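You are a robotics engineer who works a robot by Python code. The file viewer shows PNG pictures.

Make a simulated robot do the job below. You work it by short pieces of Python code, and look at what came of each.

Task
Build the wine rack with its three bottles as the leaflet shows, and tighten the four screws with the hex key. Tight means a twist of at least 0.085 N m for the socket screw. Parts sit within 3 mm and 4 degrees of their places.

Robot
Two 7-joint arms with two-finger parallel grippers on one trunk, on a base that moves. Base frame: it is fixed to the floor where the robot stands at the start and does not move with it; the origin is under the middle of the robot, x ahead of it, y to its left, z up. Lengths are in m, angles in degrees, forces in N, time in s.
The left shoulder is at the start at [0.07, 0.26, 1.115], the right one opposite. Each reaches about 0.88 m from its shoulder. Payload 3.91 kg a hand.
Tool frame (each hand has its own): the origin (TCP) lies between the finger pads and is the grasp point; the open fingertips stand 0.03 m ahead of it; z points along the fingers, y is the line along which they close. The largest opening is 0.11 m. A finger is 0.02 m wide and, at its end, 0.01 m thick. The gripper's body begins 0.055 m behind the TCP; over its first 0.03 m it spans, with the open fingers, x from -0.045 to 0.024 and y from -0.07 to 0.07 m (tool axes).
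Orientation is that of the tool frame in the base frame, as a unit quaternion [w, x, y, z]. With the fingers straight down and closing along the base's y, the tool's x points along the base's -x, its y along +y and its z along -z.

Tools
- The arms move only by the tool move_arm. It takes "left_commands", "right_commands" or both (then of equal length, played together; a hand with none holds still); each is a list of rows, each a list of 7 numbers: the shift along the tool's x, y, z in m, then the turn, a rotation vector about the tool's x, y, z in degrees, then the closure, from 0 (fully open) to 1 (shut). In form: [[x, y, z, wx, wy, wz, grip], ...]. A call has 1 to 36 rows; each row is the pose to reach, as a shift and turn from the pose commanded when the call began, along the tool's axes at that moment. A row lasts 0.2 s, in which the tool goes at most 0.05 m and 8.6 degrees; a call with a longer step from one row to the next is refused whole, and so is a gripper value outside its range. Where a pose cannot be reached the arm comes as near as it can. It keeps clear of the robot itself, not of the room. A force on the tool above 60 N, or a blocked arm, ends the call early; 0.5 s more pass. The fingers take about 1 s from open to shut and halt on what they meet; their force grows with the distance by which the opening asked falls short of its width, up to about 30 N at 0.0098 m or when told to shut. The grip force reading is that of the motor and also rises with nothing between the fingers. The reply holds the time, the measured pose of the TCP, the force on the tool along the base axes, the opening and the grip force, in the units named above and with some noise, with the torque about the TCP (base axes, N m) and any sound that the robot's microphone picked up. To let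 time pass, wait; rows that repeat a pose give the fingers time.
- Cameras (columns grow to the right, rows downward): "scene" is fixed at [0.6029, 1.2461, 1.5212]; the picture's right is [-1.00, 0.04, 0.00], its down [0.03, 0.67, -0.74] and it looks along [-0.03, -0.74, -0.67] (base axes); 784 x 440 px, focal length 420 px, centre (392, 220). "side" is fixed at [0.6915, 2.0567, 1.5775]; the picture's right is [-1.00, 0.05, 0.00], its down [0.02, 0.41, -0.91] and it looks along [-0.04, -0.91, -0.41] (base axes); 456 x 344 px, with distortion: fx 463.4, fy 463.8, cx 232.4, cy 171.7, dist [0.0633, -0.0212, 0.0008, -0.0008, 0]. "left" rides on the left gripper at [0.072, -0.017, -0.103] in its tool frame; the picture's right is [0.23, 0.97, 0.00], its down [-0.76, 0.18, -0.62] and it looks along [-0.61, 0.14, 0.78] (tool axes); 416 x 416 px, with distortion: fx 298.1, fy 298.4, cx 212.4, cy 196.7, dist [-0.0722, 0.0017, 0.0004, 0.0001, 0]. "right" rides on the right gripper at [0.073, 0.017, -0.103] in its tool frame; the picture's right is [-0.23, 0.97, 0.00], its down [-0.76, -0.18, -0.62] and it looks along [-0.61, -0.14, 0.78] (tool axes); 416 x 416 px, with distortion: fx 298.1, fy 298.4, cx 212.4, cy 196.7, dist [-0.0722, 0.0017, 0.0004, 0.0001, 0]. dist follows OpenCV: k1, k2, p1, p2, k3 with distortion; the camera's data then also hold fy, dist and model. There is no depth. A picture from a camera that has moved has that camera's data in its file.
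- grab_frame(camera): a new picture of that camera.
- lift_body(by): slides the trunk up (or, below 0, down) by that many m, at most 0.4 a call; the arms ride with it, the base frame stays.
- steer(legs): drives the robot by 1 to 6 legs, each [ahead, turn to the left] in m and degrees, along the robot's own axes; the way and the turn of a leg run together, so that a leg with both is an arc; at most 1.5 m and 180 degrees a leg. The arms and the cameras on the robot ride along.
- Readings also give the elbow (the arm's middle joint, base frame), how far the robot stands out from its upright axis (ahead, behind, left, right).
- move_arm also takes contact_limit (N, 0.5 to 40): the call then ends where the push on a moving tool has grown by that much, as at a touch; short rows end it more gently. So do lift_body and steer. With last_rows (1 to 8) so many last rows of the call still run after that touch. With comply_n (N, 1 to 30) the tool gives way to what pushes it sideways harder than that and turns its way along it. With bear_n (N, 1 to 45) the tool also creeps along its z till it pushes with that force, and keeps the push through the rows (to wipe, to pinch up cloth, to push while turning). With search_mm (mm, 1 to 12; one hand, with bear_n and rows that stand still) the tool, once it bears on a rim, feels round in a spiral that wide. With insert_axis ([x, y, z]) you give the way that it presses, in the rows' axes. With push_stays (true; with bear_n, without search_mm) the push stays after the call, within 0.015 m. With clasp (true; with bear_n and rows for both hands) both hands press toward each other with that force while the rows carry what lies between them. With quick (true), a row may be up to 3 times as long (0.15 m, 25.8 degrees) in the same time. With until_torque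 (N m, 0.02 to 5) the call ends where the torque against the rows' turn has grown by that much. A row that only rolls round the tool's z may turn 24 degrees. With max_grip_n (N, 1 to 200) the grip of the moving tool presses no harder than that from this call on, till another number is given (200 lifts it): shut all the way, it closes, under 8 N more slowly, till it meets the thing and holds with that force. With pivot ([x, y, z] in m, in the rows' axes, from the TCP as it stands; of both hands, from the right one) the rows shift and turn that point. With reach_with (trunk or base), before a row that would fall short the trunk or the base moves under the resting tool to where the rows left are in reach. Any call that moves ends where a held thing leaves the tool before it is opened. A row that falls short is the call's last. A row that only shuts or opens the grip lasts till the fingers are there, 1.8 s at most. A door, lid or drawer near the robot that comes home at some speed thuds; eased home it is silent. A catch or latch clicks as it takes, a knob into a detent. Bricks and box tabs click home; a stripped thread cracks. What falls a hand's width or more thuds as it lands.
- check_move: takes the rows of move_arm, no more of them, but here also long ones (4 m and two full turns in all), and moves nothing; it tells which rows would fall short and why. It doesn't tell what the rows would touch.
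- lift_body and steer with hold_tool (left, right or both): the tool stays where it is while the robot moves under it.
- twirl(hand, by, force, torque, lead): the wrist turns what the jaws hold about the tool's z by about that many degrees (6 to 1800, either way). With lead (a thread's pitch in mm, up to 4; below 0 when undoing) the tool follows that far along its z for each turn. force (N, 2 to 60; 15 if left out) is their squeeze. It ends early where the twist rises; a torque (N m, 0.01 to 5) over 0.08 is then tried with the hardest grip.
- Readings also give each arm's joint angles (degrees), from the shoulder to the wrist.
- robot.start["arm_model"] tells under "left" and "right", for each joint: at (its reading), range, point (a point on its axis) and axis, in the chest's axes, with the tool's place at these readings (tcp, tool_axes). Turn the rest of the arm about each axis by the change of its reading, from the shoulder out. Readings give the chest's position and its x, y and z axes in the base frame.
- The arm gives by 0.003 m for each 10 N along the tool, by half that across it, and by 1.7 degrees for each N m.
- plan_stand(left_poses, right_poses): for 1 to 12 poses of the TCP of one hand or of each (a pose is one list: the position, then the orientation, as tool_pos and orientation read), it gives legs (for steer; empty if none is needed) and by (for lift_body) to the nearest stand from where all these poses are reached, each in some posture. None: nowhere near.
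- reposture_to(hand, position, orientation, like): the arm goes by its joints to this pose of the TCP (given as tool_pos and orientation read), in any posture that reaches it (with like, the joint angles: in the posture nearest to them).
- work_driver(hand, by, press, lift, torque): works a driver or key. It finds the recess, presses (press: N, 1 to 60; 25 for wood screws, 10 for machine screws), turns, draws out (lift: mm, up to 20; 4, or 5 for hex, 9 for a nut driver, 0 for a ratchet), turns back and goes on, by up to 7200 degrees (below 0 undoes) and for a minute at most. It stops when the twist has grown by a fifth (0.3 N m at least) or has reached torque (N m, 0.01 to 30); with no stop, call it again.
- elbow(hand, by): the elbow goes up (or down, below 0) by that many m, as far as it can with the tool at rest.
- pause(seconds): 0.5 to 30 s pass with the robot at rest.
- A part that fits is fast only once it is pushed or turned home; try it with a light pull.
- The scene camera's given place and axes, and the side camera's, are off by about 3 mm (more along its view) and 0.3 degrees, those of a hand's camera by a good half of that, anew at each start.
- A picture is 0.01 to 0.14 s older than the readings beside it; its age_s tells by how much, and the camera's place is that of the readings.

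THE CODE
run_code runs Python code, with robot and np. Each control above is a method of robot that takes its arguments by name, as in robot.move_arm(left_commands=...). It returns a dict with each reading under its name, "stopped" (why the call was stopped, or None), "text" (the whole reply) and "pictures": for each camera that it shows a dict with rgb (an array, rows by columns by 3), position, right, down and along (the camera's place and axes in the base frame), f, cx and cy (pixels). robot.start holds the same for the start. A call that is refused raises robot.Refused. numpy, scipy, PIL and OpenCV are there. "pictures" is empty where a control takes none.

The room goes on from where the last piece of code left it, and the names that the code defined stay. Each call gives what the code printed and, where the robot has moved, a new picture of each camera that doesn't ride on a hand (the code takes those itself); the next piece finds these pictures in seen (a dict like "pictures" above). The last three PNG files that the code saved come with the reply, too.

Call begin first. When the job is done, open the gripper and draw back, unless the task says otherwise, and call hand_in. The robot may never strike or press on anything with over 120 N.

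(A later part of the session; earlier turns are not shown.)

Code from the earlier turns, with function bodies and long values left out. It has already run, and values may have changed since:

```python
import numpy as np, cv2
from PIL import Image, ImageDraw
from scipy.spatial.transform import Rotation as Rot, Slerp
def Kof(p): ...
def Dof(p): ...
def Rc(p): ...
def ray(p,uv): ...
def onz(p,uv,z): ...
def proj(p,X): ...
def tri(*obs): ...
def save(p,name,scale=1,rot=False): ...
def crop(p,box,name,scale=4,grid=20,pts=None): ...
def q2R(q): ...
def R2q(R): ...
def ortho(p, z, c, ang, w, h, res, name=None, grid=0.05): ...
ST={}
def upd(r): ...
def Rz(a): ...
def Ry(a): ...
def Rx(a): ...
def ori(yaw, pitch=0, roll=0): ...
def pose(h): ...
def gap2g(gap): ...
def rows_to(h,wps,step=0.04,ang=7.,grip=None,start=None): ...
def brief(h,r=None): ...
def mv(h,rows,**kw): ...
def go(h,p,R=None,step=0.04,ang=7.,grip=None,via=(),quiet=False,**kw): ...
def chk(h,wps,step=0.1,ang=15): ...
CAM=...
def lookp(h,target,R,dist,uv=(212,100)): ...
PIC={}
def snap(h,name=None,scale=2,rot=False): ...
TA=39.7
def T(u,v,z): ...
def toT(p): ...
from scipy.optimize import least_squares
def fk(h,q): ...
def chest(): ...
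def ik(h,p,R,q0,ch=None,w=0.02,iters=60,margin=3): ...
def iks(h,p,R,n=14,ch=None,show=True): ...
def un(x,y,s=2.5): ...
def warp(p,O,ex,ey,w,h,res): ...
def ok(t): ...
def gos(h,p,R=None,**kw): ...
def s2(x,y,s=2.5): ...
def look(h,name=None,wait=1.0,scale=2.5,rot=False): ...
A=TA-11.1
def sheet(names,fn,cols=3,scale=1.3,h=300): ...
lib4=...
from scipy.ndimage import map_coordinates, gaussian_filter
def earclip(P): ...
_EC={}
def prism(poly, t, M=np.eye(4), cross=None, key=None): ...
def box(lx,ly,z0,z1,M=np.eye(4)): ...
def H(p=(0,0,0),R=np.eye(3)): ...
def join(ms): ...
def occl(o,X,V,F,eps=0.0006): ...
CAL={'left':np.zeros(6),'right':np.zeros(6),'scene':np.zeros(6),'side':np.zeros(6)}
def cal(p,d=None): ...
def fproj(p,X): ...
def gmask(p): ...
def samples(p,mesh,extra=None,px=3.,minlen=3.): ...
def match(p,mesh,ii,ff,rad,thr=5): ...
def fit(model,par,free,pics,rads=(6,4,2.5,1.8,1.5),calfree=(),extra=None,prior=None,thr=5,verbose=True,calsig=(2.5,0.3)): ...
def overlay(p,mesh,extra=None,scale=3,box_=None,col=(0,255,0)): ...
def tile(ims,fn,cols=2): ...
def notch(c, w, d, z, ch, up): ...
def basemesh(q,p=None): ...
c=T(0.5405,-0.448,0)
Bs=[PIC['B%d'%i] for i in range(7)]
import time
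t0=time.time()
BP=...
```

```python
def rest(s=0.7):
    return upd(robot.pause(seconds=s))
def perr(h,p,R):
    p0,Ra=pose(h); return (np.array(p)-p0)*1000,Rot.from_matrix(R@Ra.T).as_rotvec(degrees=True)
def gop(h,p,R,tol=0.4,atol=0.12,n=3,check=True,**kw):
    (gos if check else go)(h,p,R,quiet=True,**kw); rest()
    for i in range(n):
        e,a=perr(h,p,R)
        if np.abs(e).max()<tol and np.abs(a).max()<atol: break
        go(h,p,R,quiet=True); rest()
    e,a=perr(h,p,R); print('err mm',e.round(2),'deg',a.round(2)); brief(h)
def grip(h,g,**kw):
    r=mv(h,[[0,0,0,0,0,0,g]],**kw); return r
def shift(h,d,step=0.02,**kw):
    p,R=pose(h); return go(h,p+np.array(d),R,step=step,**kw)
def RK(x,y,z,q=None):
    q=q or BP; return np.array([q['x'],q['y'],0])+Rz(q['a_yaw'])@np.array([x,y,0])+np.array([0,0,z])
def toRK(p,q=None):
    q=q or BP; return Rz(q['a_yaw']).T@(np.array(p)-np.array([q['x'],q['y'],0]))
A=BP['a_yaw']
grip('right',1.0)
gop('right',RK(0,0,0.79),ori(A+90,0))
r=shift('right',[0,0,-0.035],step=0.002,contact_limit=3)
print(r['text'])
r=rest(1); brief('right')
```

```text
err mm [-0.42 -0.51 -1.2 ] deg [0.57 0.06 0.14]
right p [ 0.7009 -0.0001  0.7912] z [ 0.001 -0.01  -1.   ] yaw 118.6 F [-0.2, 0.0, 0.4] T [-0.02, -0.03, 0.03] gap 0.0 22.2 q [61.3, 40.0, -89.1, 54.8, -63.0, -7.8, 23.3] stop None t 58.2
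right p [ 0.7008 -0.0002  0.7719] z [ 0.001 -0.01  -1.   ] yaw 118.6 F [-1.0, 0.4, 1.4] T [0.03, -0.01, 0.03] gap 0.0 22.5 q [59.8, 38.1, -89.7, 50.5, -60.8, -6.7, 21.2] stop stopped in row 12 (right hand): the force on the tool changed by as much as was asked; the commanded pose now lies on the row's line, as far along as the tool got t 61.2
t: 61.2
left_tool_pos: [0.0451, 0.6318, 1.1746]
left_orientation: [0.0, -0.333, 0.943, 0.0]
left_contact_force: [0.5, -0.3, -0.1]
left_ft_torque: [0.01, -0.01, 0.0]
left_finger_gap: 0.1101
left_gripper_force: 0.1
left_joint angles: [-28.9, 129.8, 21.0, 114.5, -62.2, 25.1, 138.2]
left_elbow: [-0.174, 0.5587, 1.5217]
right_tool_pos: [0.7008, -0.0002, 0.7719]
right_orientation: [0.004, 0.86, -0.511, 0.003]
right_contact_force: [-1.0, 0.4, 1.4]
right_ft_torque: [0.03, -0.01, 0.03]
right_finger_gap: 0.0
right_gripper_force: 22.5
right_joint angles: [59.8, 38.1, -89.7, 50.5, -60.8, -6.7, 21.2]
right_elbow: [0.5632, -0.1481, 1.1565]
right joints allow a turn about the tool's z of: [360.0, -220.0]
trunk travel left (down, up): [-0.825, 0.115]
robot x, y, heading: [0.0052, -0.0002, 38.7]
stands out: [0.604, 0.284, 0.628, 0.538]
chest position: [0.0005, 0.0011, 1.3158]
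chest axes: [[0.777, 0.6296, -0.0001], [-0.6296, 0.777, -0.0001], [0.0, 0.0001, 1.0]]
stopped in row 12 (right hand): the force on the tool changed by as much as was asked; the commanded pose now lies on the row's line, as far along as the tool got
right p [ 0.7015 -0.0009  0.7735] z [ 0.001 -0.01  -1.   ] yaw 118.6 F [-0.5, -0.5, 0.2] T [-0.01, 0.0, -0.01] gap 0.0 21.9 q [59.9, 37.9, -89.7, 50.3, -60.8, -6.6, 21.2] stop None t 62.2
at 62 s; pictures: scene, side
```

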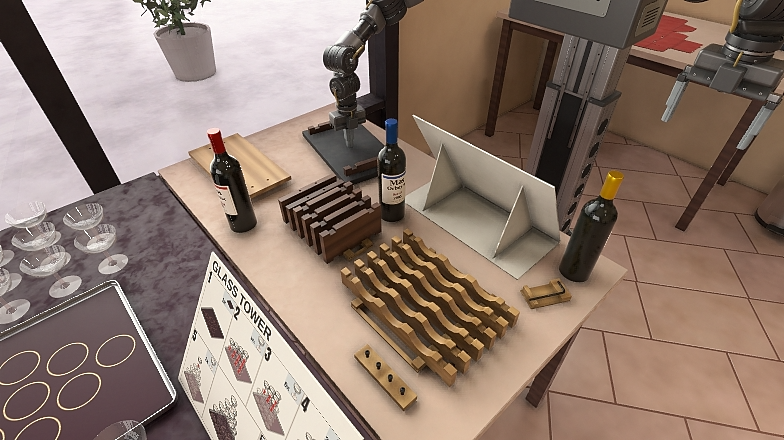

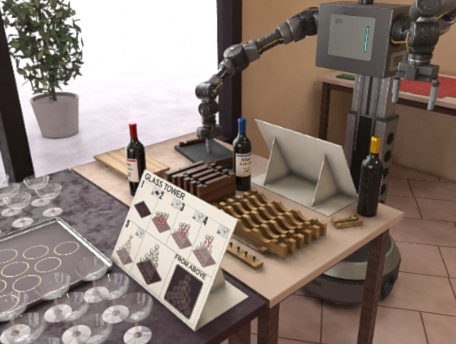

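```python
shift('right',[0,0,0.04]); rest(1)
def show(h,ref):
    p,R=pose(h); print(((ref[1].T@(p-ref[0]))*1000).round(2),Rot.from_matrix(ref[1].T@R).as_rotvec(degrees=True).round(2),ST[h+'_joint angles'],ST['chest position'],ST['t'])
ref=pose('right'); show('right',ref)
for row in ([0,0,0,0,0,0],[0,0,0,0,0.5,0],[0,0,0,0,0.5,0],[0,0,0,0,0.5,0],[0,0,0,0,-0.5,0],[0,0,0,0,-0.5,0],[0,0,0,0,-0.5,0],[0,0,0,0.5,0,0],[0,0,0,0.5,0,0],[0,0,0,-1,0,0],[0,0,0,0,0,0.3],[0,0,0,0,0,0.3],[0,0,0,0,0,-0.6],[0.0005,0,0,0,0,0],[0.0005,0,0,0,0,0],[-0.001,0,0,0,0,0],[0,0.0005,0,0,0,0],[0,0.0005,0,0,0,0],[0,-0.001,0,0,0,0]):
    mv('right',[row+[1.0]]); rest(0.7); print(row,end=' '); show('right',ref)
```

```text
right p [0.7013 0.0023 0.8135] z [ 0.002 -0.008 -1.   ] yaw 118.6 F [-0.3, -0.5, -0.2] T [-0.03, 0.0, 0.0] gap 0.0 21.8 q [62.8, 41.8, -87.7, 58.9, -66.0, -9.2, 25.3] stop None t 63.1
[0. 0. 0.] [0. 0. 0.] [62.8, 41.8, -87.7, 58.7, -66.0, -9.0, 25.2] [0.0005, 0.001, 1.3158] 64.1
[0, 0, 0, 0, 0, 0] [ 0.05 -0.09  0.1 ] [0. 0. 0.] [62.8, 41.8, -87.7, 58.7, -66.0, -9.0, 25.2] [0.0006, 0.001, 1.3158] 65.1
[0, 0, 0, 0, 0.5, 0] [1.46 1.25 1.62] [0. 0. 0.] [62.8, 41.9, -87.7, 58.8, -66.0, -9.0, 25.1] [0.0006, 0.001, 1.3158] 66.3
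[0, 0, 0, 0, 0.5, 0] [1.06 1.15 1.71] [0.35 0.59 0.16] [62.8, 41.7, -87.8, 59.1, -66.1, -9.8, 25.6] [0.0006, 0.0011, 1.3158] 67.5
[0, 0, 0, 0, 0.5, 0] [0.96 1.78 0.32] [-0.08  0.98  0.16] [63.0, 41.5, -87.9, 59.1, -66.7, -10.1, 26.0] [0.0006, 0.0011, 1.3158] 68.7
[0, 0, 0, 0, -0.5, 0] [1.81 2.7  1.83] [0.29 0.49 0.06] [62.8, 41.9, -87.7, 59.5, -66.2, -10.0, 25.8] [0.0006, 0.001, 1.3158] 70.0
[0, 0, 0, 0, -0.5, 0] [1.81 2.7  1.83] [0.29 0.49 0.06] [62.8, 41.9, -87.7, 59.5, -66.2, -10.0, 25.8] [0.0006, 0.0011, 1.3158] 70.9
[0, 0, 0, 0, -0.5, 0] [2.18 2.44 2.03] [ 0.2  -0.12  0.16] [62.7, 42.0, -87.6, 59.1, -66.0, -9.2, 25.2] [0.0006, 0.001, 1.3158] 72.0
[0, 0, 0, 0.5, 0, 0] [2.21 2.8  1.73] [ 0.85 -0.37  0.06] [62.4, 42.6, -87.3, 60.2, -65.3, -9.7, 25.6] [0.0006, 0.001, 1.3158] 73.3
[0, 0, 0, 0.5, 0, 0] [2.3  2.85 2.03] [ 1.4  -0.56  0.16] [62.1, 43.1, -87.1, 61.2, -64.6, -10.2, 25.8] [0.0006, 0.0009, 1.3158] 74.6
[0, 0, 0, -1, 0, 0] [2.84 2.69 1.84] [ 0.38 -0.49  0.06] [62.5, 42.3, -87.3, 59.5, -65.6, -9.1, 25.2] [0.0006, 0.0011, 1.3158] 75.8
[0, 0, 0, 0, 0, 0.3] [3.9  1.78 2.14] [ 0.38 -0.49  0.06] [62.5, 42.3, -87.3, 59.2, -65.6, -8.9, 24.9] [0.0006, 0.0011, 1.3158] 76.9
[0, 0, 0, 0, 0, 0.3] [2.35 1.51 1.53] [ 0.31 -0.59  0.57] [62.5, 42.3, -87.2, 59.1, -65.7, -9.0, 25.4] [0.0006, 0.0011, 1.3158] 78.2
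[0, 0, 0, 0, 0, -0.6] [2.22 1.32 1.63] [ 0.22 -0.53 -0.  ] [62.5, 42.2, -87.3, 59.0, -65.7, -8.9, 24.9] [0.0006, 0.0011, 1.3158] 79.3
[0.0005, 0, 0, 0, 0, 0] [3.46 3.02 1.54] [ 0.22 -0.53 -0.  ] [62.4, 42.4, -87.3, 59.4, -65.6, -9.0, 25.0] [0.0006, 0.001, 1.3158] 80.2
[0.0005, 0, 0, 0, 0, 0] [3.33 2.84 1.84] [ 0.22 -0.53 -0.  ] [62.4, 42.3, -87.3, 59.3, -65.6, -9.0, 24.9] [0.0006, 0.001, 1.3158] 81.2
[-0.001, 0, 0, 0, 0, 0] [3.33 2.84 1.74] [ 0.22 -0.53 -0.  ] [62.4, 42.4, -87.3, 59.3, -65.6, -9.0, 24.9] [0.0006, 0.0011, 1.3158] 82.2
[0, 0.0005, 0, 0, 0, 0] [2.78 3.22 1.34] [ 0.22 -0.53 -0.  ] [62.4, 42.5, -87.2, 59.7, -65.7, -9.2, 25.2] [0.0006, 0.001, 1.3158] 83.4
[0, 0.0005, 0, 0, 0, 0] [1.68 3.99 1.53] [ 0.22 -0.53 -0.  ] [62.4, 42.6, -87.2, 60.0, -65.7, -9.3, 25.4] [0.0006, 0.001, 1.3158] 84.4
[0, -0.001, 0, 0, 0, 0] [1.35 2.1  1.02] [ 0.22 -0.53 -0.  ] [62.5, 42.3, -87.2, 59.3, -65.7, -9.1, 25.1] [0.0006, 0.0011, 1.3158] 85.8
at 86 s; pictures: scene, side
```

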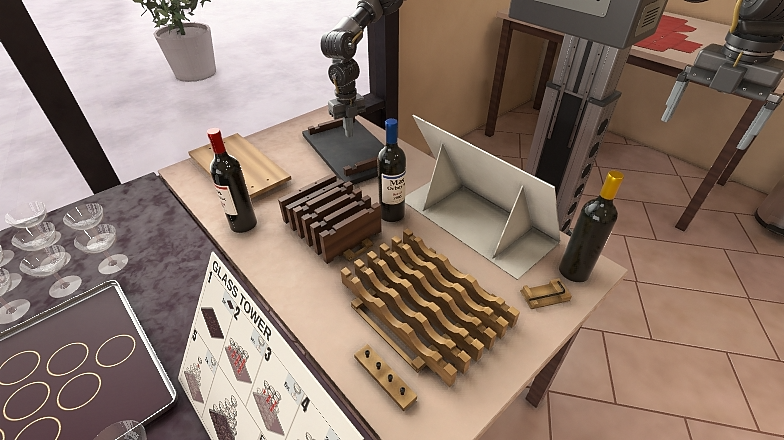

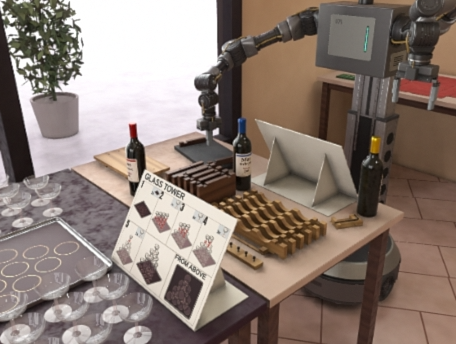

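```python
BP['z']=0.742; CAL['right'][:]=0
BP=fit(basemesh,BP,['x','y','a_yaw','D','W','Lf','hf','sy','nd','nw','dn','tf','tb'],Bs,rads=(3,2,1.5,1.5),calfree=['right'])
A=BP['a_yaw']
def fixed():
    out={}
    for c in('scene','side'):
        p=robot.grab_frame(camera=c)['pictures'][c]; p['hand']=c; out[c]=p
    return out['scene'],out['side']
S1,D1=fixed()
crop(S1,(480,0,680,260),'a.png',4); crop(D1,(280,0,456,344),'b.png',4)
```

```text
fit x=0.7005(+-0.04) y=-0.0009(+-0.03) a_yaw=28.5196(+-0.02) D=0.2092(+-0.23) W=0.3580(+-0.15) Lf=0.1807(+-0.29) hf=0.0254(+-0.16) sy=0.1454(+-0.03) nd=0.0602(+-0.11) nw=0.0173(+-0.17) dn=0.0077(+-0.25) tf=0.0162(+-0.07) tb=0.0242(+-0.55)
  n/med [(440, 0.17), (265, 0.38), (367, 0.14), (408, 0.28), (225, 0.9), (357, 0.27), (443, 0.31)] {'right': array([-1.17, -0.42,  2.31, -0.18,  0.22,  0.27])}
at 86 s; pictures: a.png, b.png
```

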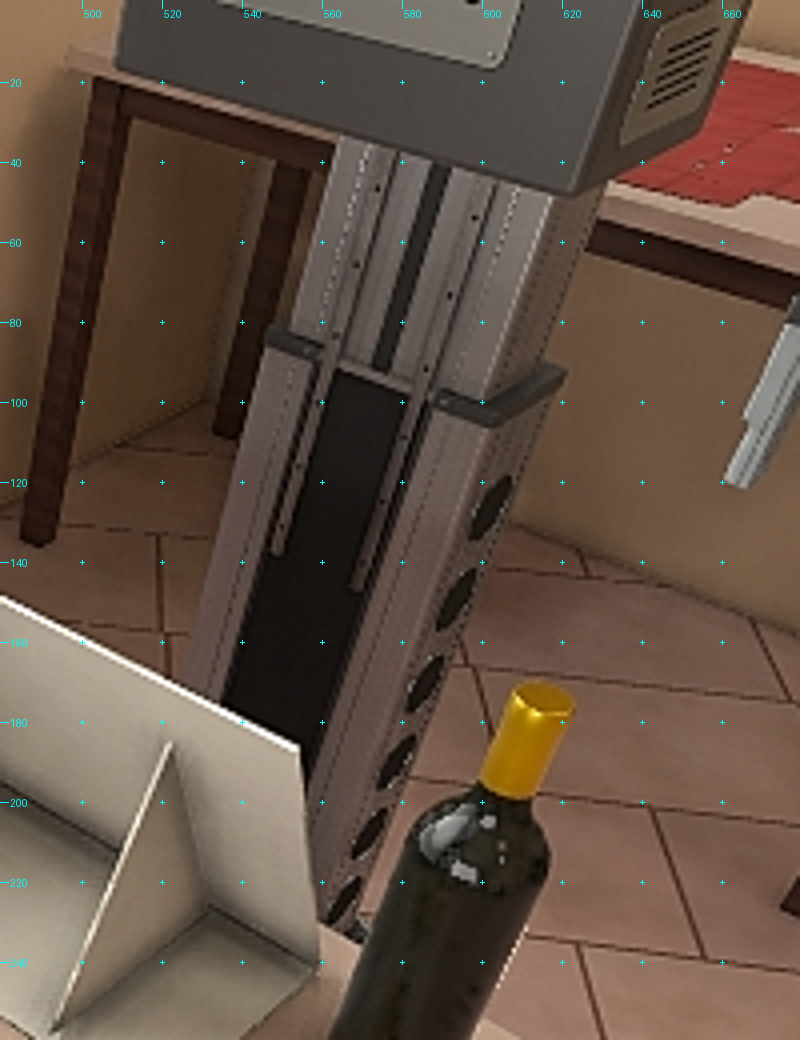

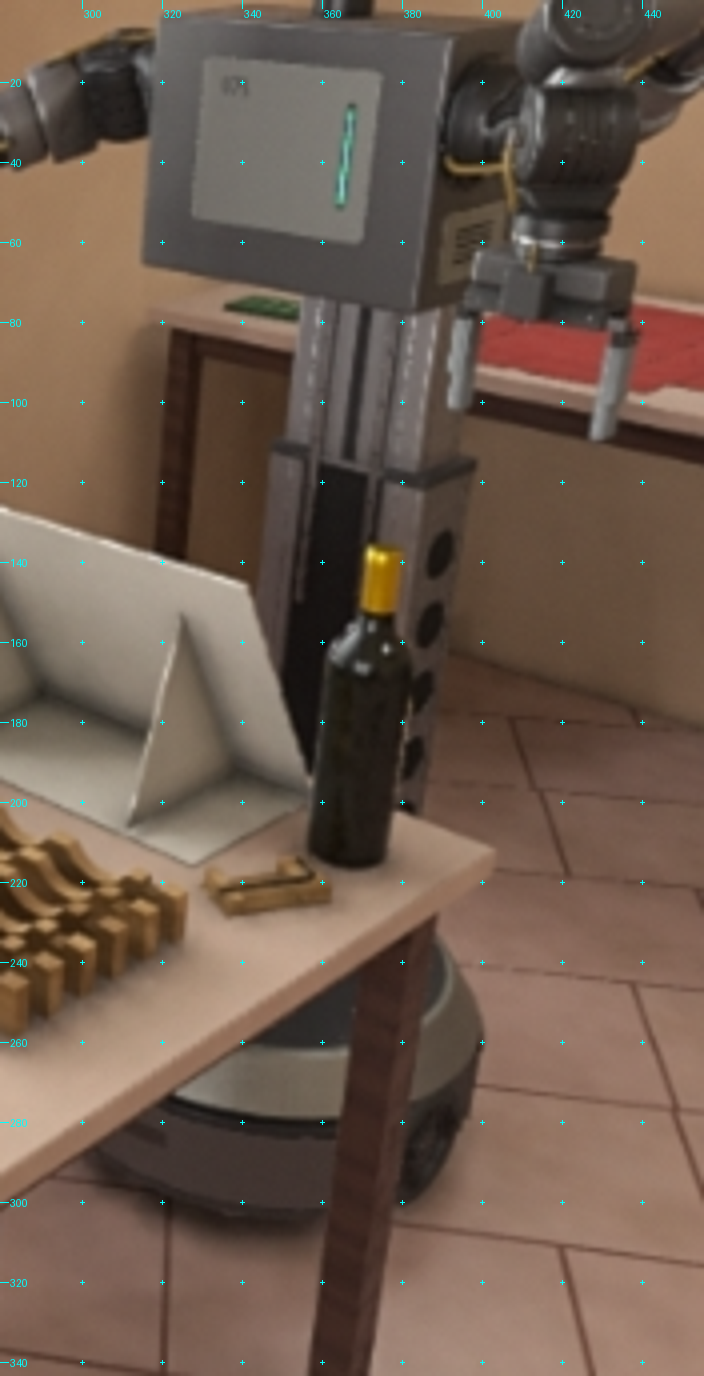

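```python
for k,a,b in [('chestFL',(622,47),(383,77)),('chestFR',(508,16),(315,65)),('collarFL',(602,103),(384,119)),('collarFR',(546,83),(347.5,111)),('collarBL',(620,92),(398,114))]:
    X,e=tri((S1,a),(D1,b)); print(k,toT(X),e)
gos('right',RK(-0.02,-0.24,0.81),ori(A+90,0)); rest()
gos('right',RK(-0.02,-0.24,0.77),ori(A+90,0)); rest()
r=shift('right',[0,0,-0.035],step=0.002,contact_limit=3)
rest(); brief('right'); print(toT(pose('right')[0]))
shift('right',[0,0,0.15],step=0.04)
```

```text
chestFL [0.1527 0.1781 1.1497] [0.0004, 0.0004]
chestFR [ 0.1779 -0.1416  1.1549] [0.0009, 0.0009]
collarFL [-0.0108  0.1196  0.9262] [0.0008, 0.0008]
collarFR [-0.0378 -0.0903  0.9114] [0.0017, 0.0017]
collarBL [-0.1328  0.1182  0.9229] [0.0005, 0.0005]
right p [ 0.7972 -0.222   0.8091] z [ 0.002  0.003 -1.   ] yaw 118.7 F [-0.4, -0.9, -0.6] T [-0.03, -0.02, 0.01] gap 0.0 22.8 q [62.0, 43.0, -114.1, 15.6, -53.1, 32.6, -1.2] stop None t 87.6
right p [ 0.7967 -0.2191  0.7728] z [ 0.001 -0.003 -1.   ] yaw 118.7 F [0.2, 0.2, -0.4] T [0.0, -0.02, -0.03] gap 0.0 22.2 q [57.3, 38.9, -134.5, 12.5, -31.5, 45.9, 22.3] stop None t 89.1
right p [ 0.7962 -0.2213  0.7558] z [ 0.001 -0.005 -1.   ] yaw 118.7 F [0.9, 0.2, 0.0] T [0.0, 0.0, -0.01] gap 0.0 22.0 q [51.3, 37.0, -146.9, 5.2, -11.3, 53.9, 43.4] stop None t 92.0
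right p [ 0.7962 -0.2213  0.7559] z [ 0.004 -0.005 -1.   ] yaw 118.7 F [-0.3, 0.2, 0.0] T [0.05, -0.01, 0.01] gap 0.0 22.1 q [51.3, 37.1, -146.8, 5.2, -11.3, 53.9, 43.4] stop None t 92.7
[ 0.4712 -0.6789  0.7559]
right p [ 0.7965 -0.2206  0.9069] z [ 0.005 -0.003 -1.   ] yaw 118.7 F [0.5, 0.4, 0.5] T [0.0, -0.06, 0.0] gap 0.0 22.0 q [84.5, 58.7, -123.6, 51.2, -56.6, 20.1, 10.0] stop None t 94.5
at 94 s; pictures: scene, side
```

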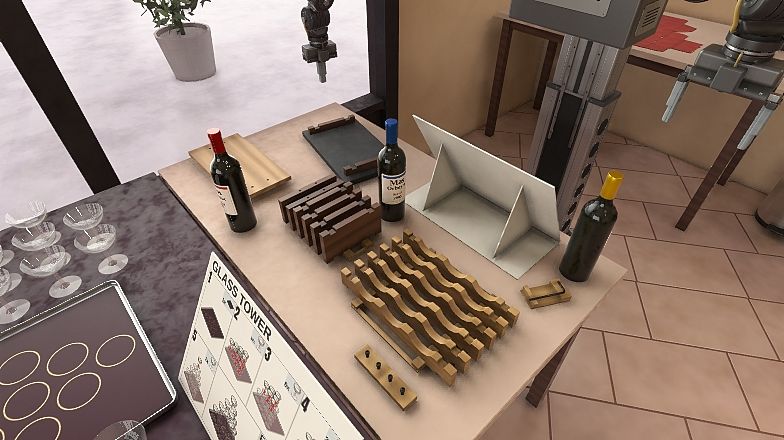

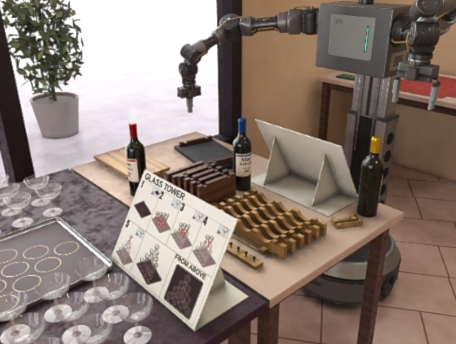

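```python
def chestat(u,v,hd,z=1.315):
    return (T(u,v,z),Rz(TA+hd))
for (u,v,hd,z) in [(0.22,-0.12,0,1.36),(0.22,-0.12,15,1.36)]:
    ch=chestat(u,v,hd,z); print(u,v,hd,z)
    for tu in (0.68,0.9):
      for yw in (-90,):
        print(' rail',tu,yw); iks('left',T(tu,0.25,0.77),ori(TA+yw),n=10,ch=ch)
for (u,v,hd,z) in [(0.22,-0.12,-45,1.36),(0.22,-0.12,-45,1.43)]:
    ch=chestat(u,v,hd,z); print(u,v,hd,z)
    for zz in (0.8,1.1):
        print(' rack',zz); iks('left',RK(0,0,zz),ori(A-90),n=10,ch=ch)
```

```text
0.22 -0.12 0 1.36
 rail 0.68 -90
[ 14.   9.  20.  72. -61. -86. -51.] elbow [0.41 0.21 1.01] margin 23
[ 45. -17.  76.  69.  69. -38. 141.] elbow [0.56 0.06 1.1 ] margin 6
[ 34.  39. -54.  69. -68. -35.  10.] elbow [0.48 0.36 1.11] margin 16
[  10.    3.   15.   80.    3.  -90. -108.] elbow [0.38 0.17 0.99] margin 25
 rail 0.9 -90
0.22 -0.12 15 1.36
 rail 0.68 -90
[ 31.  10. -15.  52. -59. -71. -39.] elbow [0.41 0.26 1.05] margin 25
[ 40.  16. -44.  47. -67. -49. -15.] elbow [0.45 0.3  1.09] margin 17
[  21.   -1.   -3.   64.    4.  -85. -106.] elbow [0.38 0.18 1.02] margin 22
 rail 0.9 -90
0.22 -0.12 -45 1.36
 rack 0.8
[ 40.  -5. -55.  53. -76. -60.  67.] elbow [ 0.59 -0.21  1.08] margin 8
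[ 26. -10. -29.  60. -61. -85.  34.] elbow [ 0.53 -0.17  1.04] margin 13
[ 17. -11. -31.  70. -11. -91. -13.] elbow [ 0.49 -0.14  1.02] margin 12
[ 17. -14. -37.  68.  31. -90. -48.] elbow [ 0.47 -0.16  1.02] margin 9
 rack 1.1
[ 103.   -2. -107.   99.  -71.   10.  134.] elbow [ 0.69 -0.28  1.44] margin 13
[ 125.  -16. -141.  103.  -25.   22.  149.] elbow [ 0.59 -0.29  1.55] margin 6
0.22 -0.12 -45 1.43
 rack 0.8
[ 39.  -8. -62.  38. -54. -51.  48.] elbow [ 0.57 -0.21  1.15] margin 15
[ 25.  -9. -37.  50. -28. -73.   8.] elbow [ 0.52 -0.17  1.1 ] margin 14
[ 18. -16. -30.  52.  16. -75. -38.] elbow [ 0.47 -0.17  1.1 ] margin 7
 rack 1.1
[  95.   -3. -111.   95.  -68.    3.  131.] elbow [ 0.69 -0.29  1.45] margin 16
[ 113.  -15. -140.   99.  -32.   14.  145.] elbow [ 0.61 -0.31  1.55] margin 7
at 94 s; pictures: none, as the robot has not moved
```

```python
for n,uv in [('sill near-left',(343,104)),('frame foot',(385,128)),('wall foot',(420,140)),('wall2',(610,133)),('wall3',(680,155)),('table2 leg',(488,135)),('table2 leg2',(681,229)),('pot',(195,75)),('sill2',(100,190))]:
    print(n,toT(onz(S1,uv,0.0)))
print(toT(tri((S1,(335,101.5)),(D1,(195.5,131)))[0]))
lib5=r'''
OBS={}
def sd_box(X,M,half):
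    L=(X-M[:3,3])@M[:3,:3];d=np.abs(L)-half
    return np.linalg.norm(np.maximum(d,0),axis=1)+np.minimum(d.max(1),0)
def obox(n,c,yaw,size,R=None): 
    M=H(c,Rz(yaw) if R is None else R);h=np.array(size)/2;OBS[n]=lambda X:sd_box(X,M,h)
def sd_seg(X,a,b):
    t=np.clip((X-a)@(b-a)/((b-a)@(b-a)),0,1);return np.linalg.norm(X-a-t[:,None]*(b-a),axis=1)
def obottle(n,p,d=(0,0,1)):
    p=np.array(p,float);d=np.array(d,float)
    OBS[n]=lambda X:np.minimum(sd_seg(X,p+0.02*d,p+0.195*d)-0.039,sd_seg(X,p+0.2*d,p+0.29*d)-0.017)
def spheres(h,q,ch=None,gap=0.11):
    c,C=chest() if ch is None else ch
    P,Q,pts,axs=fk(h,q);pts=pts@C.T+c;P=C@P+c;Q=C@Q;S=[]
    for nm,a,b,r in(('upper',pts[1],pts[3],0.07),('fore',pts[3],pts[4],0.06),('wrist',pts[4],pts[5],0.058),('flange',pts[5],P-0.11*Q[:,2],0.048)):
        for f in np.linspace(0,1,8): S.append((*(a+(b-a)*f),r,nm))
    for y in(-0.05,-0.025,0,0.025,0.05):
        for x in(-0.025,0.005):
            for z in (-0.075,-0.1): S.append((*(P+Q@np.array([x,y,z])),0.024,'body'))
    S.append((*(P+Q@(CAM[h][0]+np.array([0.007,0,-0.009]))),0.026,'cam'))
    return S
def clear(h,q,ch=None,skip=(),n=3):
    S=spheres(h,q,ch);X=np.array([s[:3] for s in S]);r=np.array([s[3] for s in S]);out=[]
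    for k,f in OBS.items():
        if k in skip: continue
        d=f(X)-r;i=d.argmin();out.append((round(float(d[i]),3),k,S[i][4]))
    return sorted(out)[:n]
def sim(h,wps,ch=None,q=None,start=None,skip=(),verbose=True):
    q=np.array(ST[h+'_joint angles'] if q is None else q,float);c,C=chest() if ch is None else ch
    if start is None:
        P,Q,_,_=fk(h,q);pc,Rcur=C@P+c,C@Q
    else: pc,Rcur=start
    for p,R in wps:
        p=np.array(p,float);R=Rcur if R is None else R;rv=Rot.from_matrix(Rcur.T@R).as_rotvec()
        n=max(1,int(np.linalg.norm(p-pc)/0.03+1),int(np.degrees(np.linalg.norm(rv))/8+1));worst=(9,);mm=99;em=0
        for i in range(1,n+1):
            q,e,pts,m=ik(h,pc+(p-pc)*i/n,Rcur@Rot.from_rotvec(rv*i/n).as_matrix(),q,(c,C),w=0.01,iters=12,margin=0)
            worst=min(worst,clear(h,q,(c,C),skip,1)[0]);mm=min(mm,m);em=max(em,e)
        if verbose: print('  ->',toT(p).round(3),q.round(0),'elb',toT(pts[3]).round(2),'marg',round(mm),'err',round(em,3),worst)
        pc,Rcur=p,R
    return q
'''
open('lib5.py','w').write(lib5); exec(lib5)
ZT=0.722
obox('table',T(0.725,-0.16,ZT-0.04),TA,(0.72,1.22,0.08))
obox('leaflet',T(0.48,0.074,0.86),0,(0.012,0.435,0.31),R=Rz(TA)@Ry(30))
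obox('leaflet_rib',T(0.53,0.074,0.80),TA,(0.06,0.28,0.16))
obottle('red',T(0.983,-0.375,ZT));obottle('blue',T(0.657,-0.105,ZT));obottle('yellow',T(0.482,0.367,ZT))
obox('boards',T(0.81,-0.2,ZT+0.055),TA,(0.2,0.25,0.11))
obox('glassleaf',T(1.22,0.2,0.86),TA,(0.2,0.46,0.3))
print(clear('right',ST['right_joint angles']),clear('left',ST['left_joint angles']))
sim('right',[(T(0.36,-0.42,1.12),ori(TA+130,0))])
gos('right',T(0.36,-0.42,1.12),ori(TA+130,0),grip=0.0)
```

```text
sill near-left [-0.4833 -1.9267  0.    ]
frame foot [-0.4834 -1.433   0.    ]
wall foot [-0.5544 -1.1516  0.    ]
wall2 [-1.6071 -0.3264  0.    ]
wall3 [-1.681  0.113  0.   ]
table2 leg [-0.9518 -0.8815  0.    ]
table2 leg2 [-0.9503  0.3985  0.    ]
pot [ 0.1468 -3.2262  0.    ]
sill2 [ 1.2285 -2.0153  0.    ]
[ 0.3443 -0.8024  0.712 ]
[(0.234, 'table', 'body'), (0.389, 'boards', 'body'), (0.481, 'leaflet', 'fore')] [(0.201, 'yellow', 'body'), (0.268, 'leaflet', 'body'), (0.395, 'leaflet_rib', 'body')]
  -> [ 0.36 -0.42  1.12] [ 126.   67. -119.  134.  -84.   13.   23.] elb [ 0.21 -0.6   1.4 ] marg 0 err 0.007 (0.252, 'table', 'body')
right p [ 0.5423 -0.0896  1.12  ] z [ 0.003 -0.006 -1.   ] yaw 169.8 F [0.7, 0.0, 0.2] T [-0.04, 0.03, 0.03] gap 0.1094 0.0 q [129.8, 65.6, -125.4, 134.3, -80.7, 12.0, 23.9] stop None t 97.4
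at 97 s; pictures: scene, side
```

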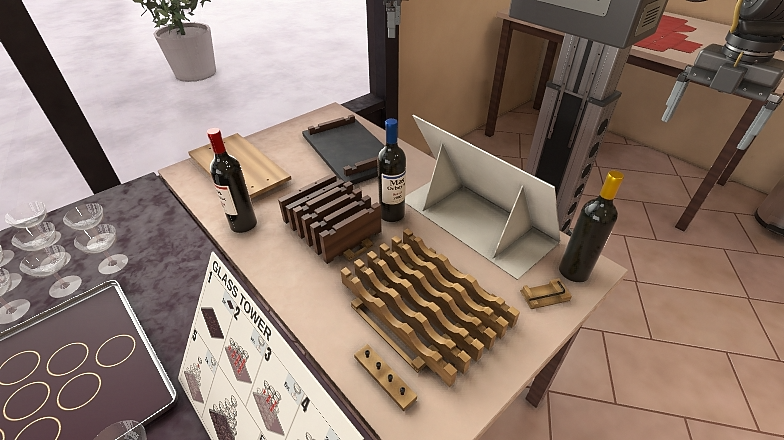

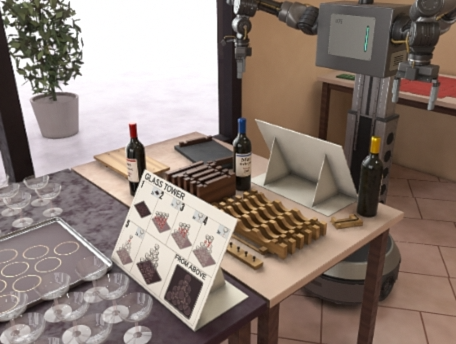

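```python
def test(h,ch,lst,seed):
    for n,p,R in lst:
        q,e,pts,m=ik(h,p,R,seed,ch,w=0.02,iters=80)
        print(f'{n:10s}',q.round(0),'err',round(e,3),'marg',round(m),'elb',toT(pts[3]).round(2),clear(h,q,ch,n=2))
for (u,v,hd,z) in [(0.22,-0.05,-45,1.36),(0.22,0.0,-50,1.33)]:
    ch=chestat(u,v,hd,z); print(u,v,hd,z)
    test('left',ch,[('rail_n',T(0.68,0.25,0.77),ori(TA-90)),('rail_f',T(0.9,0.25,0.77),ori(TA-90)),('rail_up',T(0.78,0.2,1.1),ori(TA-90)),
     ('board',T(0.8,-0.15,0.81),ori(TA)),('board',T(0.8,-0.3,0.81),ori(TA)),('board180',T(0.8,-0.2,0.81),ori(TA-180)),('screw',T(0.99,0.28,0.78),ori(TA-90)),
     ('rk_r0',RK(0.06,0,0.8),ori(A-90)),('rk_r0',RK(-0.06,0,0.8),ori(A-90)),('rk_r2',RK(-0.06,0,1.05),ori(A-90)),('rk_r2+',RK(-0.06,0,1.05),ori(A+90)),
     ('rk_b0',RK(0,-0.145,0.88),ori(A)),('rk_b0',RK(0,0.145,0.88),ori(A)),('rk_b2',RK(0,-0.145,1.13),ori(A)),('rk_b2',RK(0,0.145,1.13),ori(A))],[70,40,-90,70,-65,-10,0])
```

```text
0.22 -0.05 -45 1.36
rail_n     [  1.  79. -81. 101. -10. -22.  47.] err 0.0 marg 43 elb [0.72 0.34 1.26] [(0.047, 'leaflet_rib', 'body'), (0.063, 'leaflet', 'wrist')]
rail_f     [ 24.  69. -76.  57. -37.   7.  34.] err 0.0 marg 47 elb [0.75 0.28 1.22] [(0.099, 'table', 'body'), (0.146, 'glassleaf', 'body')]
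rail_up    [ 23. 116. -53. 130. -54.   3.  68.] err 0.0 marg 14 elb [0.67 0.36 1.5 ] [(0.225, 'leaflet', 'body'), (0.291, 'blue', 'body')]
board      [ 42.  38. -60.  74. -74. -33. 156.] err 0.0 marg 10 elb [0.76 0.08 1.13] [(0.024, 'blue', 'cam'), (0.029, 'boards', 'body')]
board      [ 43.  11. -26.  40. -66. -63. 121.] err 0.0 marg 18 elb [ 0.69 -0.07  1.11] [(0.019, 'blue', 'upper'), (0.029, 'boards', 'body')]
board180   [ 60.  32. -94.  69. -62. -16. -11.] err 0.0 marg 22 elb [0.78 0.   1.19] [(0.029, 'boards', 'body'), (0.063, 'blue', 'body')]
screw      [  37.   52. -133.   10.   -1.   50.   69.] err 0.001 marg 8 elb [0.75 0.19 1.15] [(0.057, 'glassleaf', 'body'), (0.109, 'table', 'body')]
rk_r0      [ 43. -16. -31.  28. -31. -69.   6.] err 0.0 marg 7 elb [ 0.56 -0.19  1.12] [(0.057, 'leaflet', 'upper'), (0.079, 'blue', 'upper')]
rk_r0      [ 45. -18. -63.  34. -64. -54.  61.] err 0.0 marg 5 elb [ 0.54 -0.2   1.12] [(0.068, 'leaflet', 'upper'), (0.102, 'blue', 'upper')]
rk_r2      [  96.  -15. -110.   81.  -70.    9.  131.] err 0.0 marg 8 elb [ 0.62 -0.26  1.39] [(0.253, 'leaflet', 'cam'), (0.295, 'blue', 'upper')]
rk_r2+     [  98.  -16. -112.   82.  -67.   11.  -48.] err 0.0 marg 7 elb [ 0.61 -0.26  1.4 ] [(0.281, 'leaflet', 'body'), (0.3, 'blue', 'upper')]
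rk_b0      [ 49. -20. -24.  25.  -0. -81.  75.] err 0.193 marg 3 elb [ 0.55 -0.22  1.15] [(0.1, 'leaflet', 'upper'), (0.119, 'blue', 'upper')]
rk_b0      [ 52.   8. -74.  88. -81. -41. 169.] err 0.146 marg 3 elb [ 0.69 -0.11  1.13] [(0.038, 'blue', 'upper'), (0.117, 'leaflet', 'fore')]
rk_b2      [  98.  -20. -136.   18.  -76.   50.  169.] err 0.23 marg 3 elb [ 0.59 -0.27  1.39] [(0.273, 'red', 'body'), (0.296, 'blue', 'upper')]
rk_b2      [ 98.  10. -92. 117. -81.   4. 169.] err 0.325 marg 3 elb [ 0.74 -0.15  1.41] [(0.234, 'blue', 'body'), (0.234, 'leaflet', 'body')]
0.22 0.0 -50 1.33
rail_n     [ -0.  82. -82. 110.  -9. -28.  53.] err 0.0 marg 34 elb [0.75 0.35 1.25] [(0.047, 'leaflet_rib', 'body'), (0.063, 'leaflet', 'wrist')]
rail_f     [ 21.  77. -76.  71. -35.   3.  44.] err 0.0 marg 49 elb [0.77 0.31 1.23] [(0.099, 'table', 'body'), (0.146, 'glassleaf', 'body')]
rail_up    [ 23. 122. -51. 135. -53.   5.  76.] err 0.0 marg 9 elb [0.69 0.37 1.5 ] [(0.225, 'leaflet', 'body'), (0.291, 'blue', 'body')]
board      [ 48.  40. -67.  78. -76. -28. 167.] err 0.0 marg 5 elb [0.79 0.08 1.13] [(0.024, 'blue', 'cam'), (0.029, 'boards', 'body')]
board      [ 47.  12. -23.  38. -71. -64. 127.] err 0.0 marg 13 elb [ 0.7  -0.07  1.1 ] [(0.014, 'blue', 'upper'), (0.029, 'boards', 'body')]
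board180   [ 65.  34. -97.  72. -63. -13.  -4.] err 0.0 marg 21 elb [0.8  0.01 1.19] [(0.029, 'boards', 'body'), (0.063, 'blue', 'body')]
screw      [ 36.  65. -85.  33. -45.  23.  26.] err 0.0 marg 31 elb [0.79 0.24 1.18] [(0.056, 'glassleaf', 'body'), (0.109, 'table', 'body')]
rk_r0      [ 47. -16. -24.  25. -23. -73.  -1.] err 0.0 marg 7 elb [ 0.55 -0.18  1.11] [(0.045, 'leaflet', 'upper'), (0.071, 'blue', 'upper')]
rk_r0      [ 47. -19. -49.  30. -61. -62.  53.] err 0.0 marg 4 elb [ 0.53 -0.19  1.11] [(0.051, 'leaflet', 'upper'), (0.092, 'blue', 'upper')]
rk_r2      [ 100.  -15. -111.   73.  -70.   16.  128.] err 0.0 marg 8 elb [ 0.6  -0.24  1.38] [(0.253, 'leaflet', 'cam'), (0.28, 'blue', 'upper')]
rk_r2+     [ 102.  -15. -114.   74.  -67.   18.  -51.] err 0.0 marg 8 elb [ 0.59 -0.24  1.39] [(0.274, 'leaflet', 'upper'), (0.285, 'blue', 'upper')]
rk_b0      [ 62. -20. -17.   5.  -0. -72.  76.] err 0.211 marg 3 elb [ 0.57 -0.22  1.19] [(0.13, 'boards', 'body'), (0.14, 'leaflet', 'upper')]
rk_b0      [ 57.   8. -74.  87. -81. -37. 169.] err 0.173 marg 3 elb [ 0.69 -0.12  1.13] [(0.039, 'blue', 'upper'), (0.119, 'leaflet', 'fore')]
rk_b2      [ 82. -20.  -2.  12. -24. -97.  96.] err 0.186 marg 3 elb [ 0.59 -0.24  1.31] [(0.238, 'blue', 'upper'), (0.252, 'leaflet', 'upper')]
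rk_b2      [101.  11. -91. 111. -81.   7. 169.] err 0.321 marg 3 elb [ 0.74 -0.14  1.4 ] [(0.234, 'leaflet', 'body'), (0.237, 'blue', 'body')]
at 97 s; pictures: none, as the robot has not moved
```

```python
for (u,v,hd,z) in [(0.22,-0.02,-25,1.36)]:
    ch=chestat(u,v,hd,z); print(u,v,hd,z)
    test('left',ch,[('rail_n',T(0.68,0.25,0.77),ori(TA-90)),('rail_f',T(0.9,0.25,0.77),ori(TA-90)),('rail_up',T(0.8,0.2,1.12),ori(TA-90)),('screw',T(0.99,0.28,0.78),ori(TA-90))],[70,40,-90,70,-65,-10,0])
for (u,v,hd,z) in [(0.22,-0.02,-78,1.36),(0.22,-0.02,-78,1.43)]:
    ch=chestat(u,v,hd,z); print(u,v,hd,z)
    test('left',ch,[('board180',T(0.8,-0.15,0.81),ori(TA-180)),('board180',T(0.8,-0.3,0.81),ori(TA-180)),('top',T(0.9,-0.55,0.78),ori(TA-180)),
     ('rk_r0',RK(0.06,0,0.8),ori(A-90)),('rk_r0',RK(-0.06,0,0.8),ori(A-90)),('rk_r2',RK(-0.06,0,1.05),ori(A-90)),('rk_r2',RK(-0.06,0,1.15),ori(A-90)),
     ('rk_b0',RK(0,-0.145,0.88),ori(A-180)),('rk_b0',RK(0,0.145,0.88),ori(A-180)),('rk_b2',RK(0,-0.145,1.2),ori(A-180)),('rk_b2',RK(0,0.145,1.2),ori(A-180))],[70,40,-90,70,-65,-10,0])
```

```text
0.22 -0.02 -25 1.36
rail_n     [ 29.  62. -78.  97. -46. -29.  45.] err 0.0 marg 38 elb [0.62 0.43 1.18] [(0.047, 'leaflet_rib', 'body'), (0.063, 'leaflet', 'wrist')]
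rail_f     [ 52.  39. -85.  33. -55.   0.  18.] err 0.0 marg 29 elb [0.71 0.28 1.17] [(0.099, 'table', 'body'), (0.146, 'glassleaf', 'body')]
rail_up    [ 115.   64. -120.  115.  -79.    7.   74.] err 0.0 marg 5 elb [0.69 0.41 1.43] [(0.253, 'leaflet', 'body'), (0.299, 'yellow', 'upper')]
screw      [  64.   33. -144.   25.   -2.   44.   79.] err 0.139 marg 3 elb [0.73 0.24 1.19] [(0.064, 'glassleaf', 'body'), (0.138, 'table', 'body')]
0.22 -0.02 -78 1.36
board180   [ 24.  77. -79.  99. -37. -19.  -1.] err 0.0 marg 45 elb [ 0.85 -0.01  1.26] [(0.029, 'boards', 'body'), (0.055, 'blue', 'body')]
board180   [ 45.  62. -83.  82. -54. -15.   2.] err 0.0 marg 30 elb [ 0.83 -0.11  1.22] [(0.029, 'boards', 'body'), (0.074, 'red', 'cam')]
top        [  68.   28. -144.   25.   -1.   46.   50.] err 0.19 marg 3 elb [ 0.71 -0.31  1.21] [(0.104, 'red', 'cam'), (0.161, 'table', 'body')]
rk_r0      [ 55.  30. -87.  69. -64. -22. 100.] err 0.0 marg 20 elb [ 0.71 -0.28  1.17] [(0.123, 'boards', 'cam'), (0.129, 'table', 'body')]
rk_r0      [ 55.  21. -92.  78. -67. -28. 119.] err 0.0 marg 17 elb [ 0.66 -0.3   1.15] [(0.129, 'table', 'body'), (0.148, 'blue', 'upper')]
rk_r2      [  98.   23. -113.  114.  -69.   -1.  155.] err 0.0 marg 15 elb [ 0.68 -0.36  1.4 ] [(0.253, 'leaflet', 'cam'), (0.291, 'blue', 'upper')]
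rk_r2      [ 113.   24. -113.  118.  -69.   13.  159.] err 0.0 marg 13 elb [ 0.68 -0.33  1.49] [(0.298, 'leaflet', 'upper'), (0.306, 'blue', 'upper')]
rk_b0      [  71.    6. -100.   40.  -68.   -3.   11.] err 0.0 marg 16 elb [ 0.57 -0.38  1.23] [(0.209, 'table', 'body'), (0.235, 'leaflet', 'upper')]
rk_b0      [  66.   44. -108.  117.  -66.  -31.   47.] err 0.0 marg 18 elb [ 0.78 -0.24  1.23] [(0.084, 'leaflet', 'body'), (0.112, 'blue', 'body')]
rk_b2      [ 115.   11. -123.   73.  -70.   32.   38.] err 0.0 marg 14 elb [ 0.6  -0.37  1.51] [(0.298, 'leaflet', 'upper'), (0.306, 'blue', 'upper')]
rk_b2      [ 129.   45. -115.  141.  -70.   18.   74.] err 0.032 marg 3 elb [ 0.78 -0.21  1.53] [(0.287, 'blue', 'body'), (0.288, 'leaflet', 'body')]
0.22 -0.02 -78 1.43
board180   [ 19.  68. -78.  85. -31. -17.  -7.] err 0.0 marg 53 elb [ 0.83 -0.02  1.27] [(0.029, 'boards', 'body'), (0.055, 'blue', 'body')]
board180   [ 38.  54. -80.  66. -47. -13.  -7.] err 0.0 marg 37 elb [ 0.8  -0.13  1.24] [(0.029, 'boards', 'body'), (0.074, 'red', 'cam')]
top        [  63.   26. -144.   25.   -1.   40.   50.] err 0.195 marg 3 elb [ 0.7  -0.29  1.25] [(0.094, 'red', 'cam'), (0.153, 'boards', 'body')]
rk_r0      [ 45.  23. -72.  50. -58. -28.  79.] err 0.0 marg 26 elb [ 0.66 -0.26  1.18] [(0.123, 'boards', 'cam'), (0.129, 'table', 'body')]
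rk_r0      [ 41.  17. -73.  61. -62. -38.  93.] err 0.0 marg 22 elb [ 0.62 -0.26  1.16] [(0.129, 'blue', 'upper'), (0.129, 'table', 'body')]
rk_r2      [  87.   23. -111.  107.  -69.   -9.  150.] err 0.0 marg 15 elb [ 0.68 -0.36  1.4 ] [(0.253, 'leaflet', 'cam'), (0.3, 'blue', 'cam')]
rk_r2      [ 103.   23. -113.  115.  -69.    3.  157.] err 0.0 marg 15 elb [ 0.68 -0.35  1.5 ] [(0.321, 'leaflet', 'cam'), (0.354, 'blue', 'cam')]
rk_b0      [  67.   -5. -132.   21.  -51.   24.   21.] err 0.0 marg 15 elb [ 0.5  -0.37  1.26] [(0.209, 'table', 'body'), (0.275, 'leaflet', 'upper')]
rk_b0      [ 51.  43. -97. 105. -62. -35.  32.] err 0.0 marg 22 elb [ 0.77 -0.21  1.24] [(0.084, 'leaflet', 'body'), (0.112, 'blue', 'body')]
rk_b2      [ 107.   12. -120.   73.  -69.   23.   38.] err 0.0 marg 15 elb [ 0.62 -0.38  1.52] [(0.368, 'leaflet', 'upper'), (0.369, 'blue', 'upper')]
rk_b2      [ 117.   43. -118.  141.  -69.    3.   74.] err 0.03 marg 3 elb [ 0.78 -0.25  1.55] [(0.283, 'blue', 'body'), (0.283, 'leaflet', 'body')]
at 97 s; pictures: none, as the robot has not moved
```

```python
upd(robot.lift_body(by=0.08)); rest()
def repo(h,p,R,like):
    r=upd(robot.reposture_to(hand=h,position=[float(x) for x in p],orientation=R2q(R),like=[float(x) for x in like])); brief(h); return r
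p=T(0.5,0.3,1.2);R=ori(TA-70)
q,e,pts,m=ik('left',p,R,[110,45,-115,110,-70,0,70]); print(q,e,m)
repo('left',p,R,q)
def base(): 
    x,y,hd=ST['robot x, y, heading']; t=toT(np.array([x,y,0])); return t[0],t[1],(hd-TA+180)%360-180
def turn_to(hd,**kw):
    d=hd-base()[2]; r=upd(robot.steer(legs=[[0,float(d)]],**kw)); print('base',np.round(base(),3),r['stopped']); return r
def drive_to(u,v,back=False,**kw):
    u0,v0,h0=base(); b=np.degrees(np.arctan2(v-v0,u-u0)); d=float(np.hypot(u-u0,v-v0))
    if back: b=(b+360)%360-180; d=-d
    if abs(b-h0)>1.5: turn_to(b,**kw)
    r=upd(robot.steer(legs=[[d,0]],**kw)); print('base',np.round(base(),3),r['stopped']); return r
drive_to(0.205,-0.02); turn_to(-25)
print(toT(pose('left')[0]),toT(pose('right')[0]))
```

```text
[ 117.9855   40.2221 -120.0009  111.1017  -72.0795   15.6583   88.4499] 3.7657610345016842e-16 11.920489214782549
left p [0.193  0.5513 1.2006] z [-0.002 -0.001 -1.   ] yaw -30.5 F [0.1, -1.0, -0.3] T [-0.02, 0.0, -0.01] gap 0.1101 0.0 q [119.1, 39.7, -122.0, 111.1, -70.4, 16.2, 88.4] stop None t 105.2
base [-0.    -0.002 -4.4  ] None
base [ 0.195 -0.015 -4.2  ] None
base [  0.198  -0.01  -25.4  ] None
[0.7753 0.0513 1.2002] [ 0.3526 -0.544   1.201 ]
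at 111 s; pictures: scene, side
```

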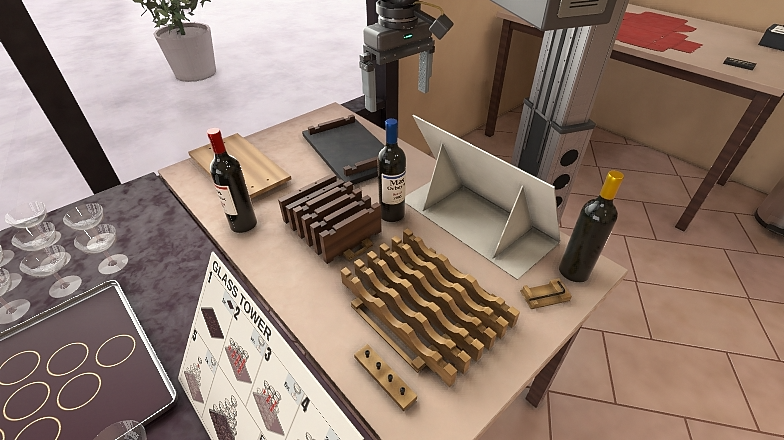

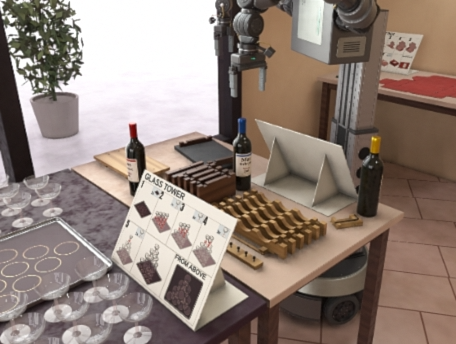

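```python
def safe(h,wps,lim=0.02,skip=(),verbose=False):
    q=np.array(ST[h+'_joint angles'],float);c,C=chest();pc,Rcur=pose(h);worst=(9,)
    for p,R in wps:
        p=np.array(p,float);R=Rcur if R is None else R;rv=Rot.from_matrix(Rcur.T@R).as_rotvec()
        n=max(1,int(np.linalg.norm(p-pc)/0.03+1),int(np.degrees(np.linalg.norm(rv))/8+1))
        for i in range(1,n+1):
            q,e,pts,m=ik(h,pc+(p-pc)*i/n,Rcur@Rot.from_rotvec(rv*i/n).as_matrix(),q,(c,C),w=0.01,iters=12,margin=0)
            worst=min(worst,clear(h,q,(c,C),skip,1)[0])
        pc,Rcur=p,R
    if worst[0]<lim: print('NOT MOVED, clearance',worst); raise RuntimeError('clear')
    return worst
def gos(h,p,R=None,lim=0.02,skip=(),**kw):
    Rr=pose(h)[1] if R is None else R
    wps=[(a,b) for a,b in kw.get('via',())]+[(p,Rr)]
    safe(h,wps,lim,skip)
    st,an=0.05,10
    while len(rows_to(h,wps,st,an))>36: st*=1.3;an*=1.3
    t=chk(h,wps,st,an)
    if not ok(t): print('NOT MOVED',t); raise RuntimeError('short')
    return go(h,p,R,**kw)
def views(h,lst,uv=(212,115),**kw):
    done=[]
    for n,tg,yw,pit,d in lst:
        R=ori(yw,pit); p=lookp(h,tg,R,d,uv)
        try: gos(h,p,R,quiet=True,**kw)
        except RuntimeError: print(n,'skipped');continue
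        look(h,n,scale=0); done.append(n); print(n,toT(pose(h)[0]).round(3),np.round(ST[h+'_joint angles']),clear(h,ST[h+'_joint angles'],n=1))
    return done
obox('rails',T(0.79,0.24,ZT+0.025),TA,(0.26,0.4,0.06))
d=views('left',[('R0',T(0.79,0.23,0.76),TA-90-13,-10,0.46),('R1',T(0.80,0.23,0.76),TA-180-13,-10,0.44),('R2',T(0.80,0.1,0.76),TA-180-13,5,0.29),('R3',T(0.80,0.36,0.76),TA-180-13,5,0.29),
 ('R4',T(0.79,0.37,0.76),TA-90-13,5,0.29),('R5',T(0.79,0.1,0.76),TA-90-13,-5,0.29)])
sheet(d,'a.png')
```

```text
R0 [0.78  0.285 1.093] [ 117.   65. -137.  112.  -73.   -4.   55.] [(0.212, 'leaflet', 'body')]
R1 [0.849 0.239 1.072] [ 105.   67. -123.  102.  -62.   -6.  -44.] [(0.257, 'leaflet', 'body')]
R2 [0.853 0.095 0.919] [  81.   34. -122.   68.  -56.    9.  -40.] [(0.152, 'glassleaf', 'cam')]
R3 [0.855 0.358 0.924] [  80.   60. -124.   64.  -53.   14.  -68.] [(0.15, 'glassleaf', 'cam')]
R4 [0.794 0.422 0.915] [  63.   76. -103.   74.  -49.    8.   12.] [(0.188, 'rails', 'body')]
R5 [0.786 0.126 0.93 ] [  71.   46. -102.   92.  -69.  -16.   57.] [(0.143, 'leaflet', 'body')]
at 133 s; pictures: scene, side, a.png
```

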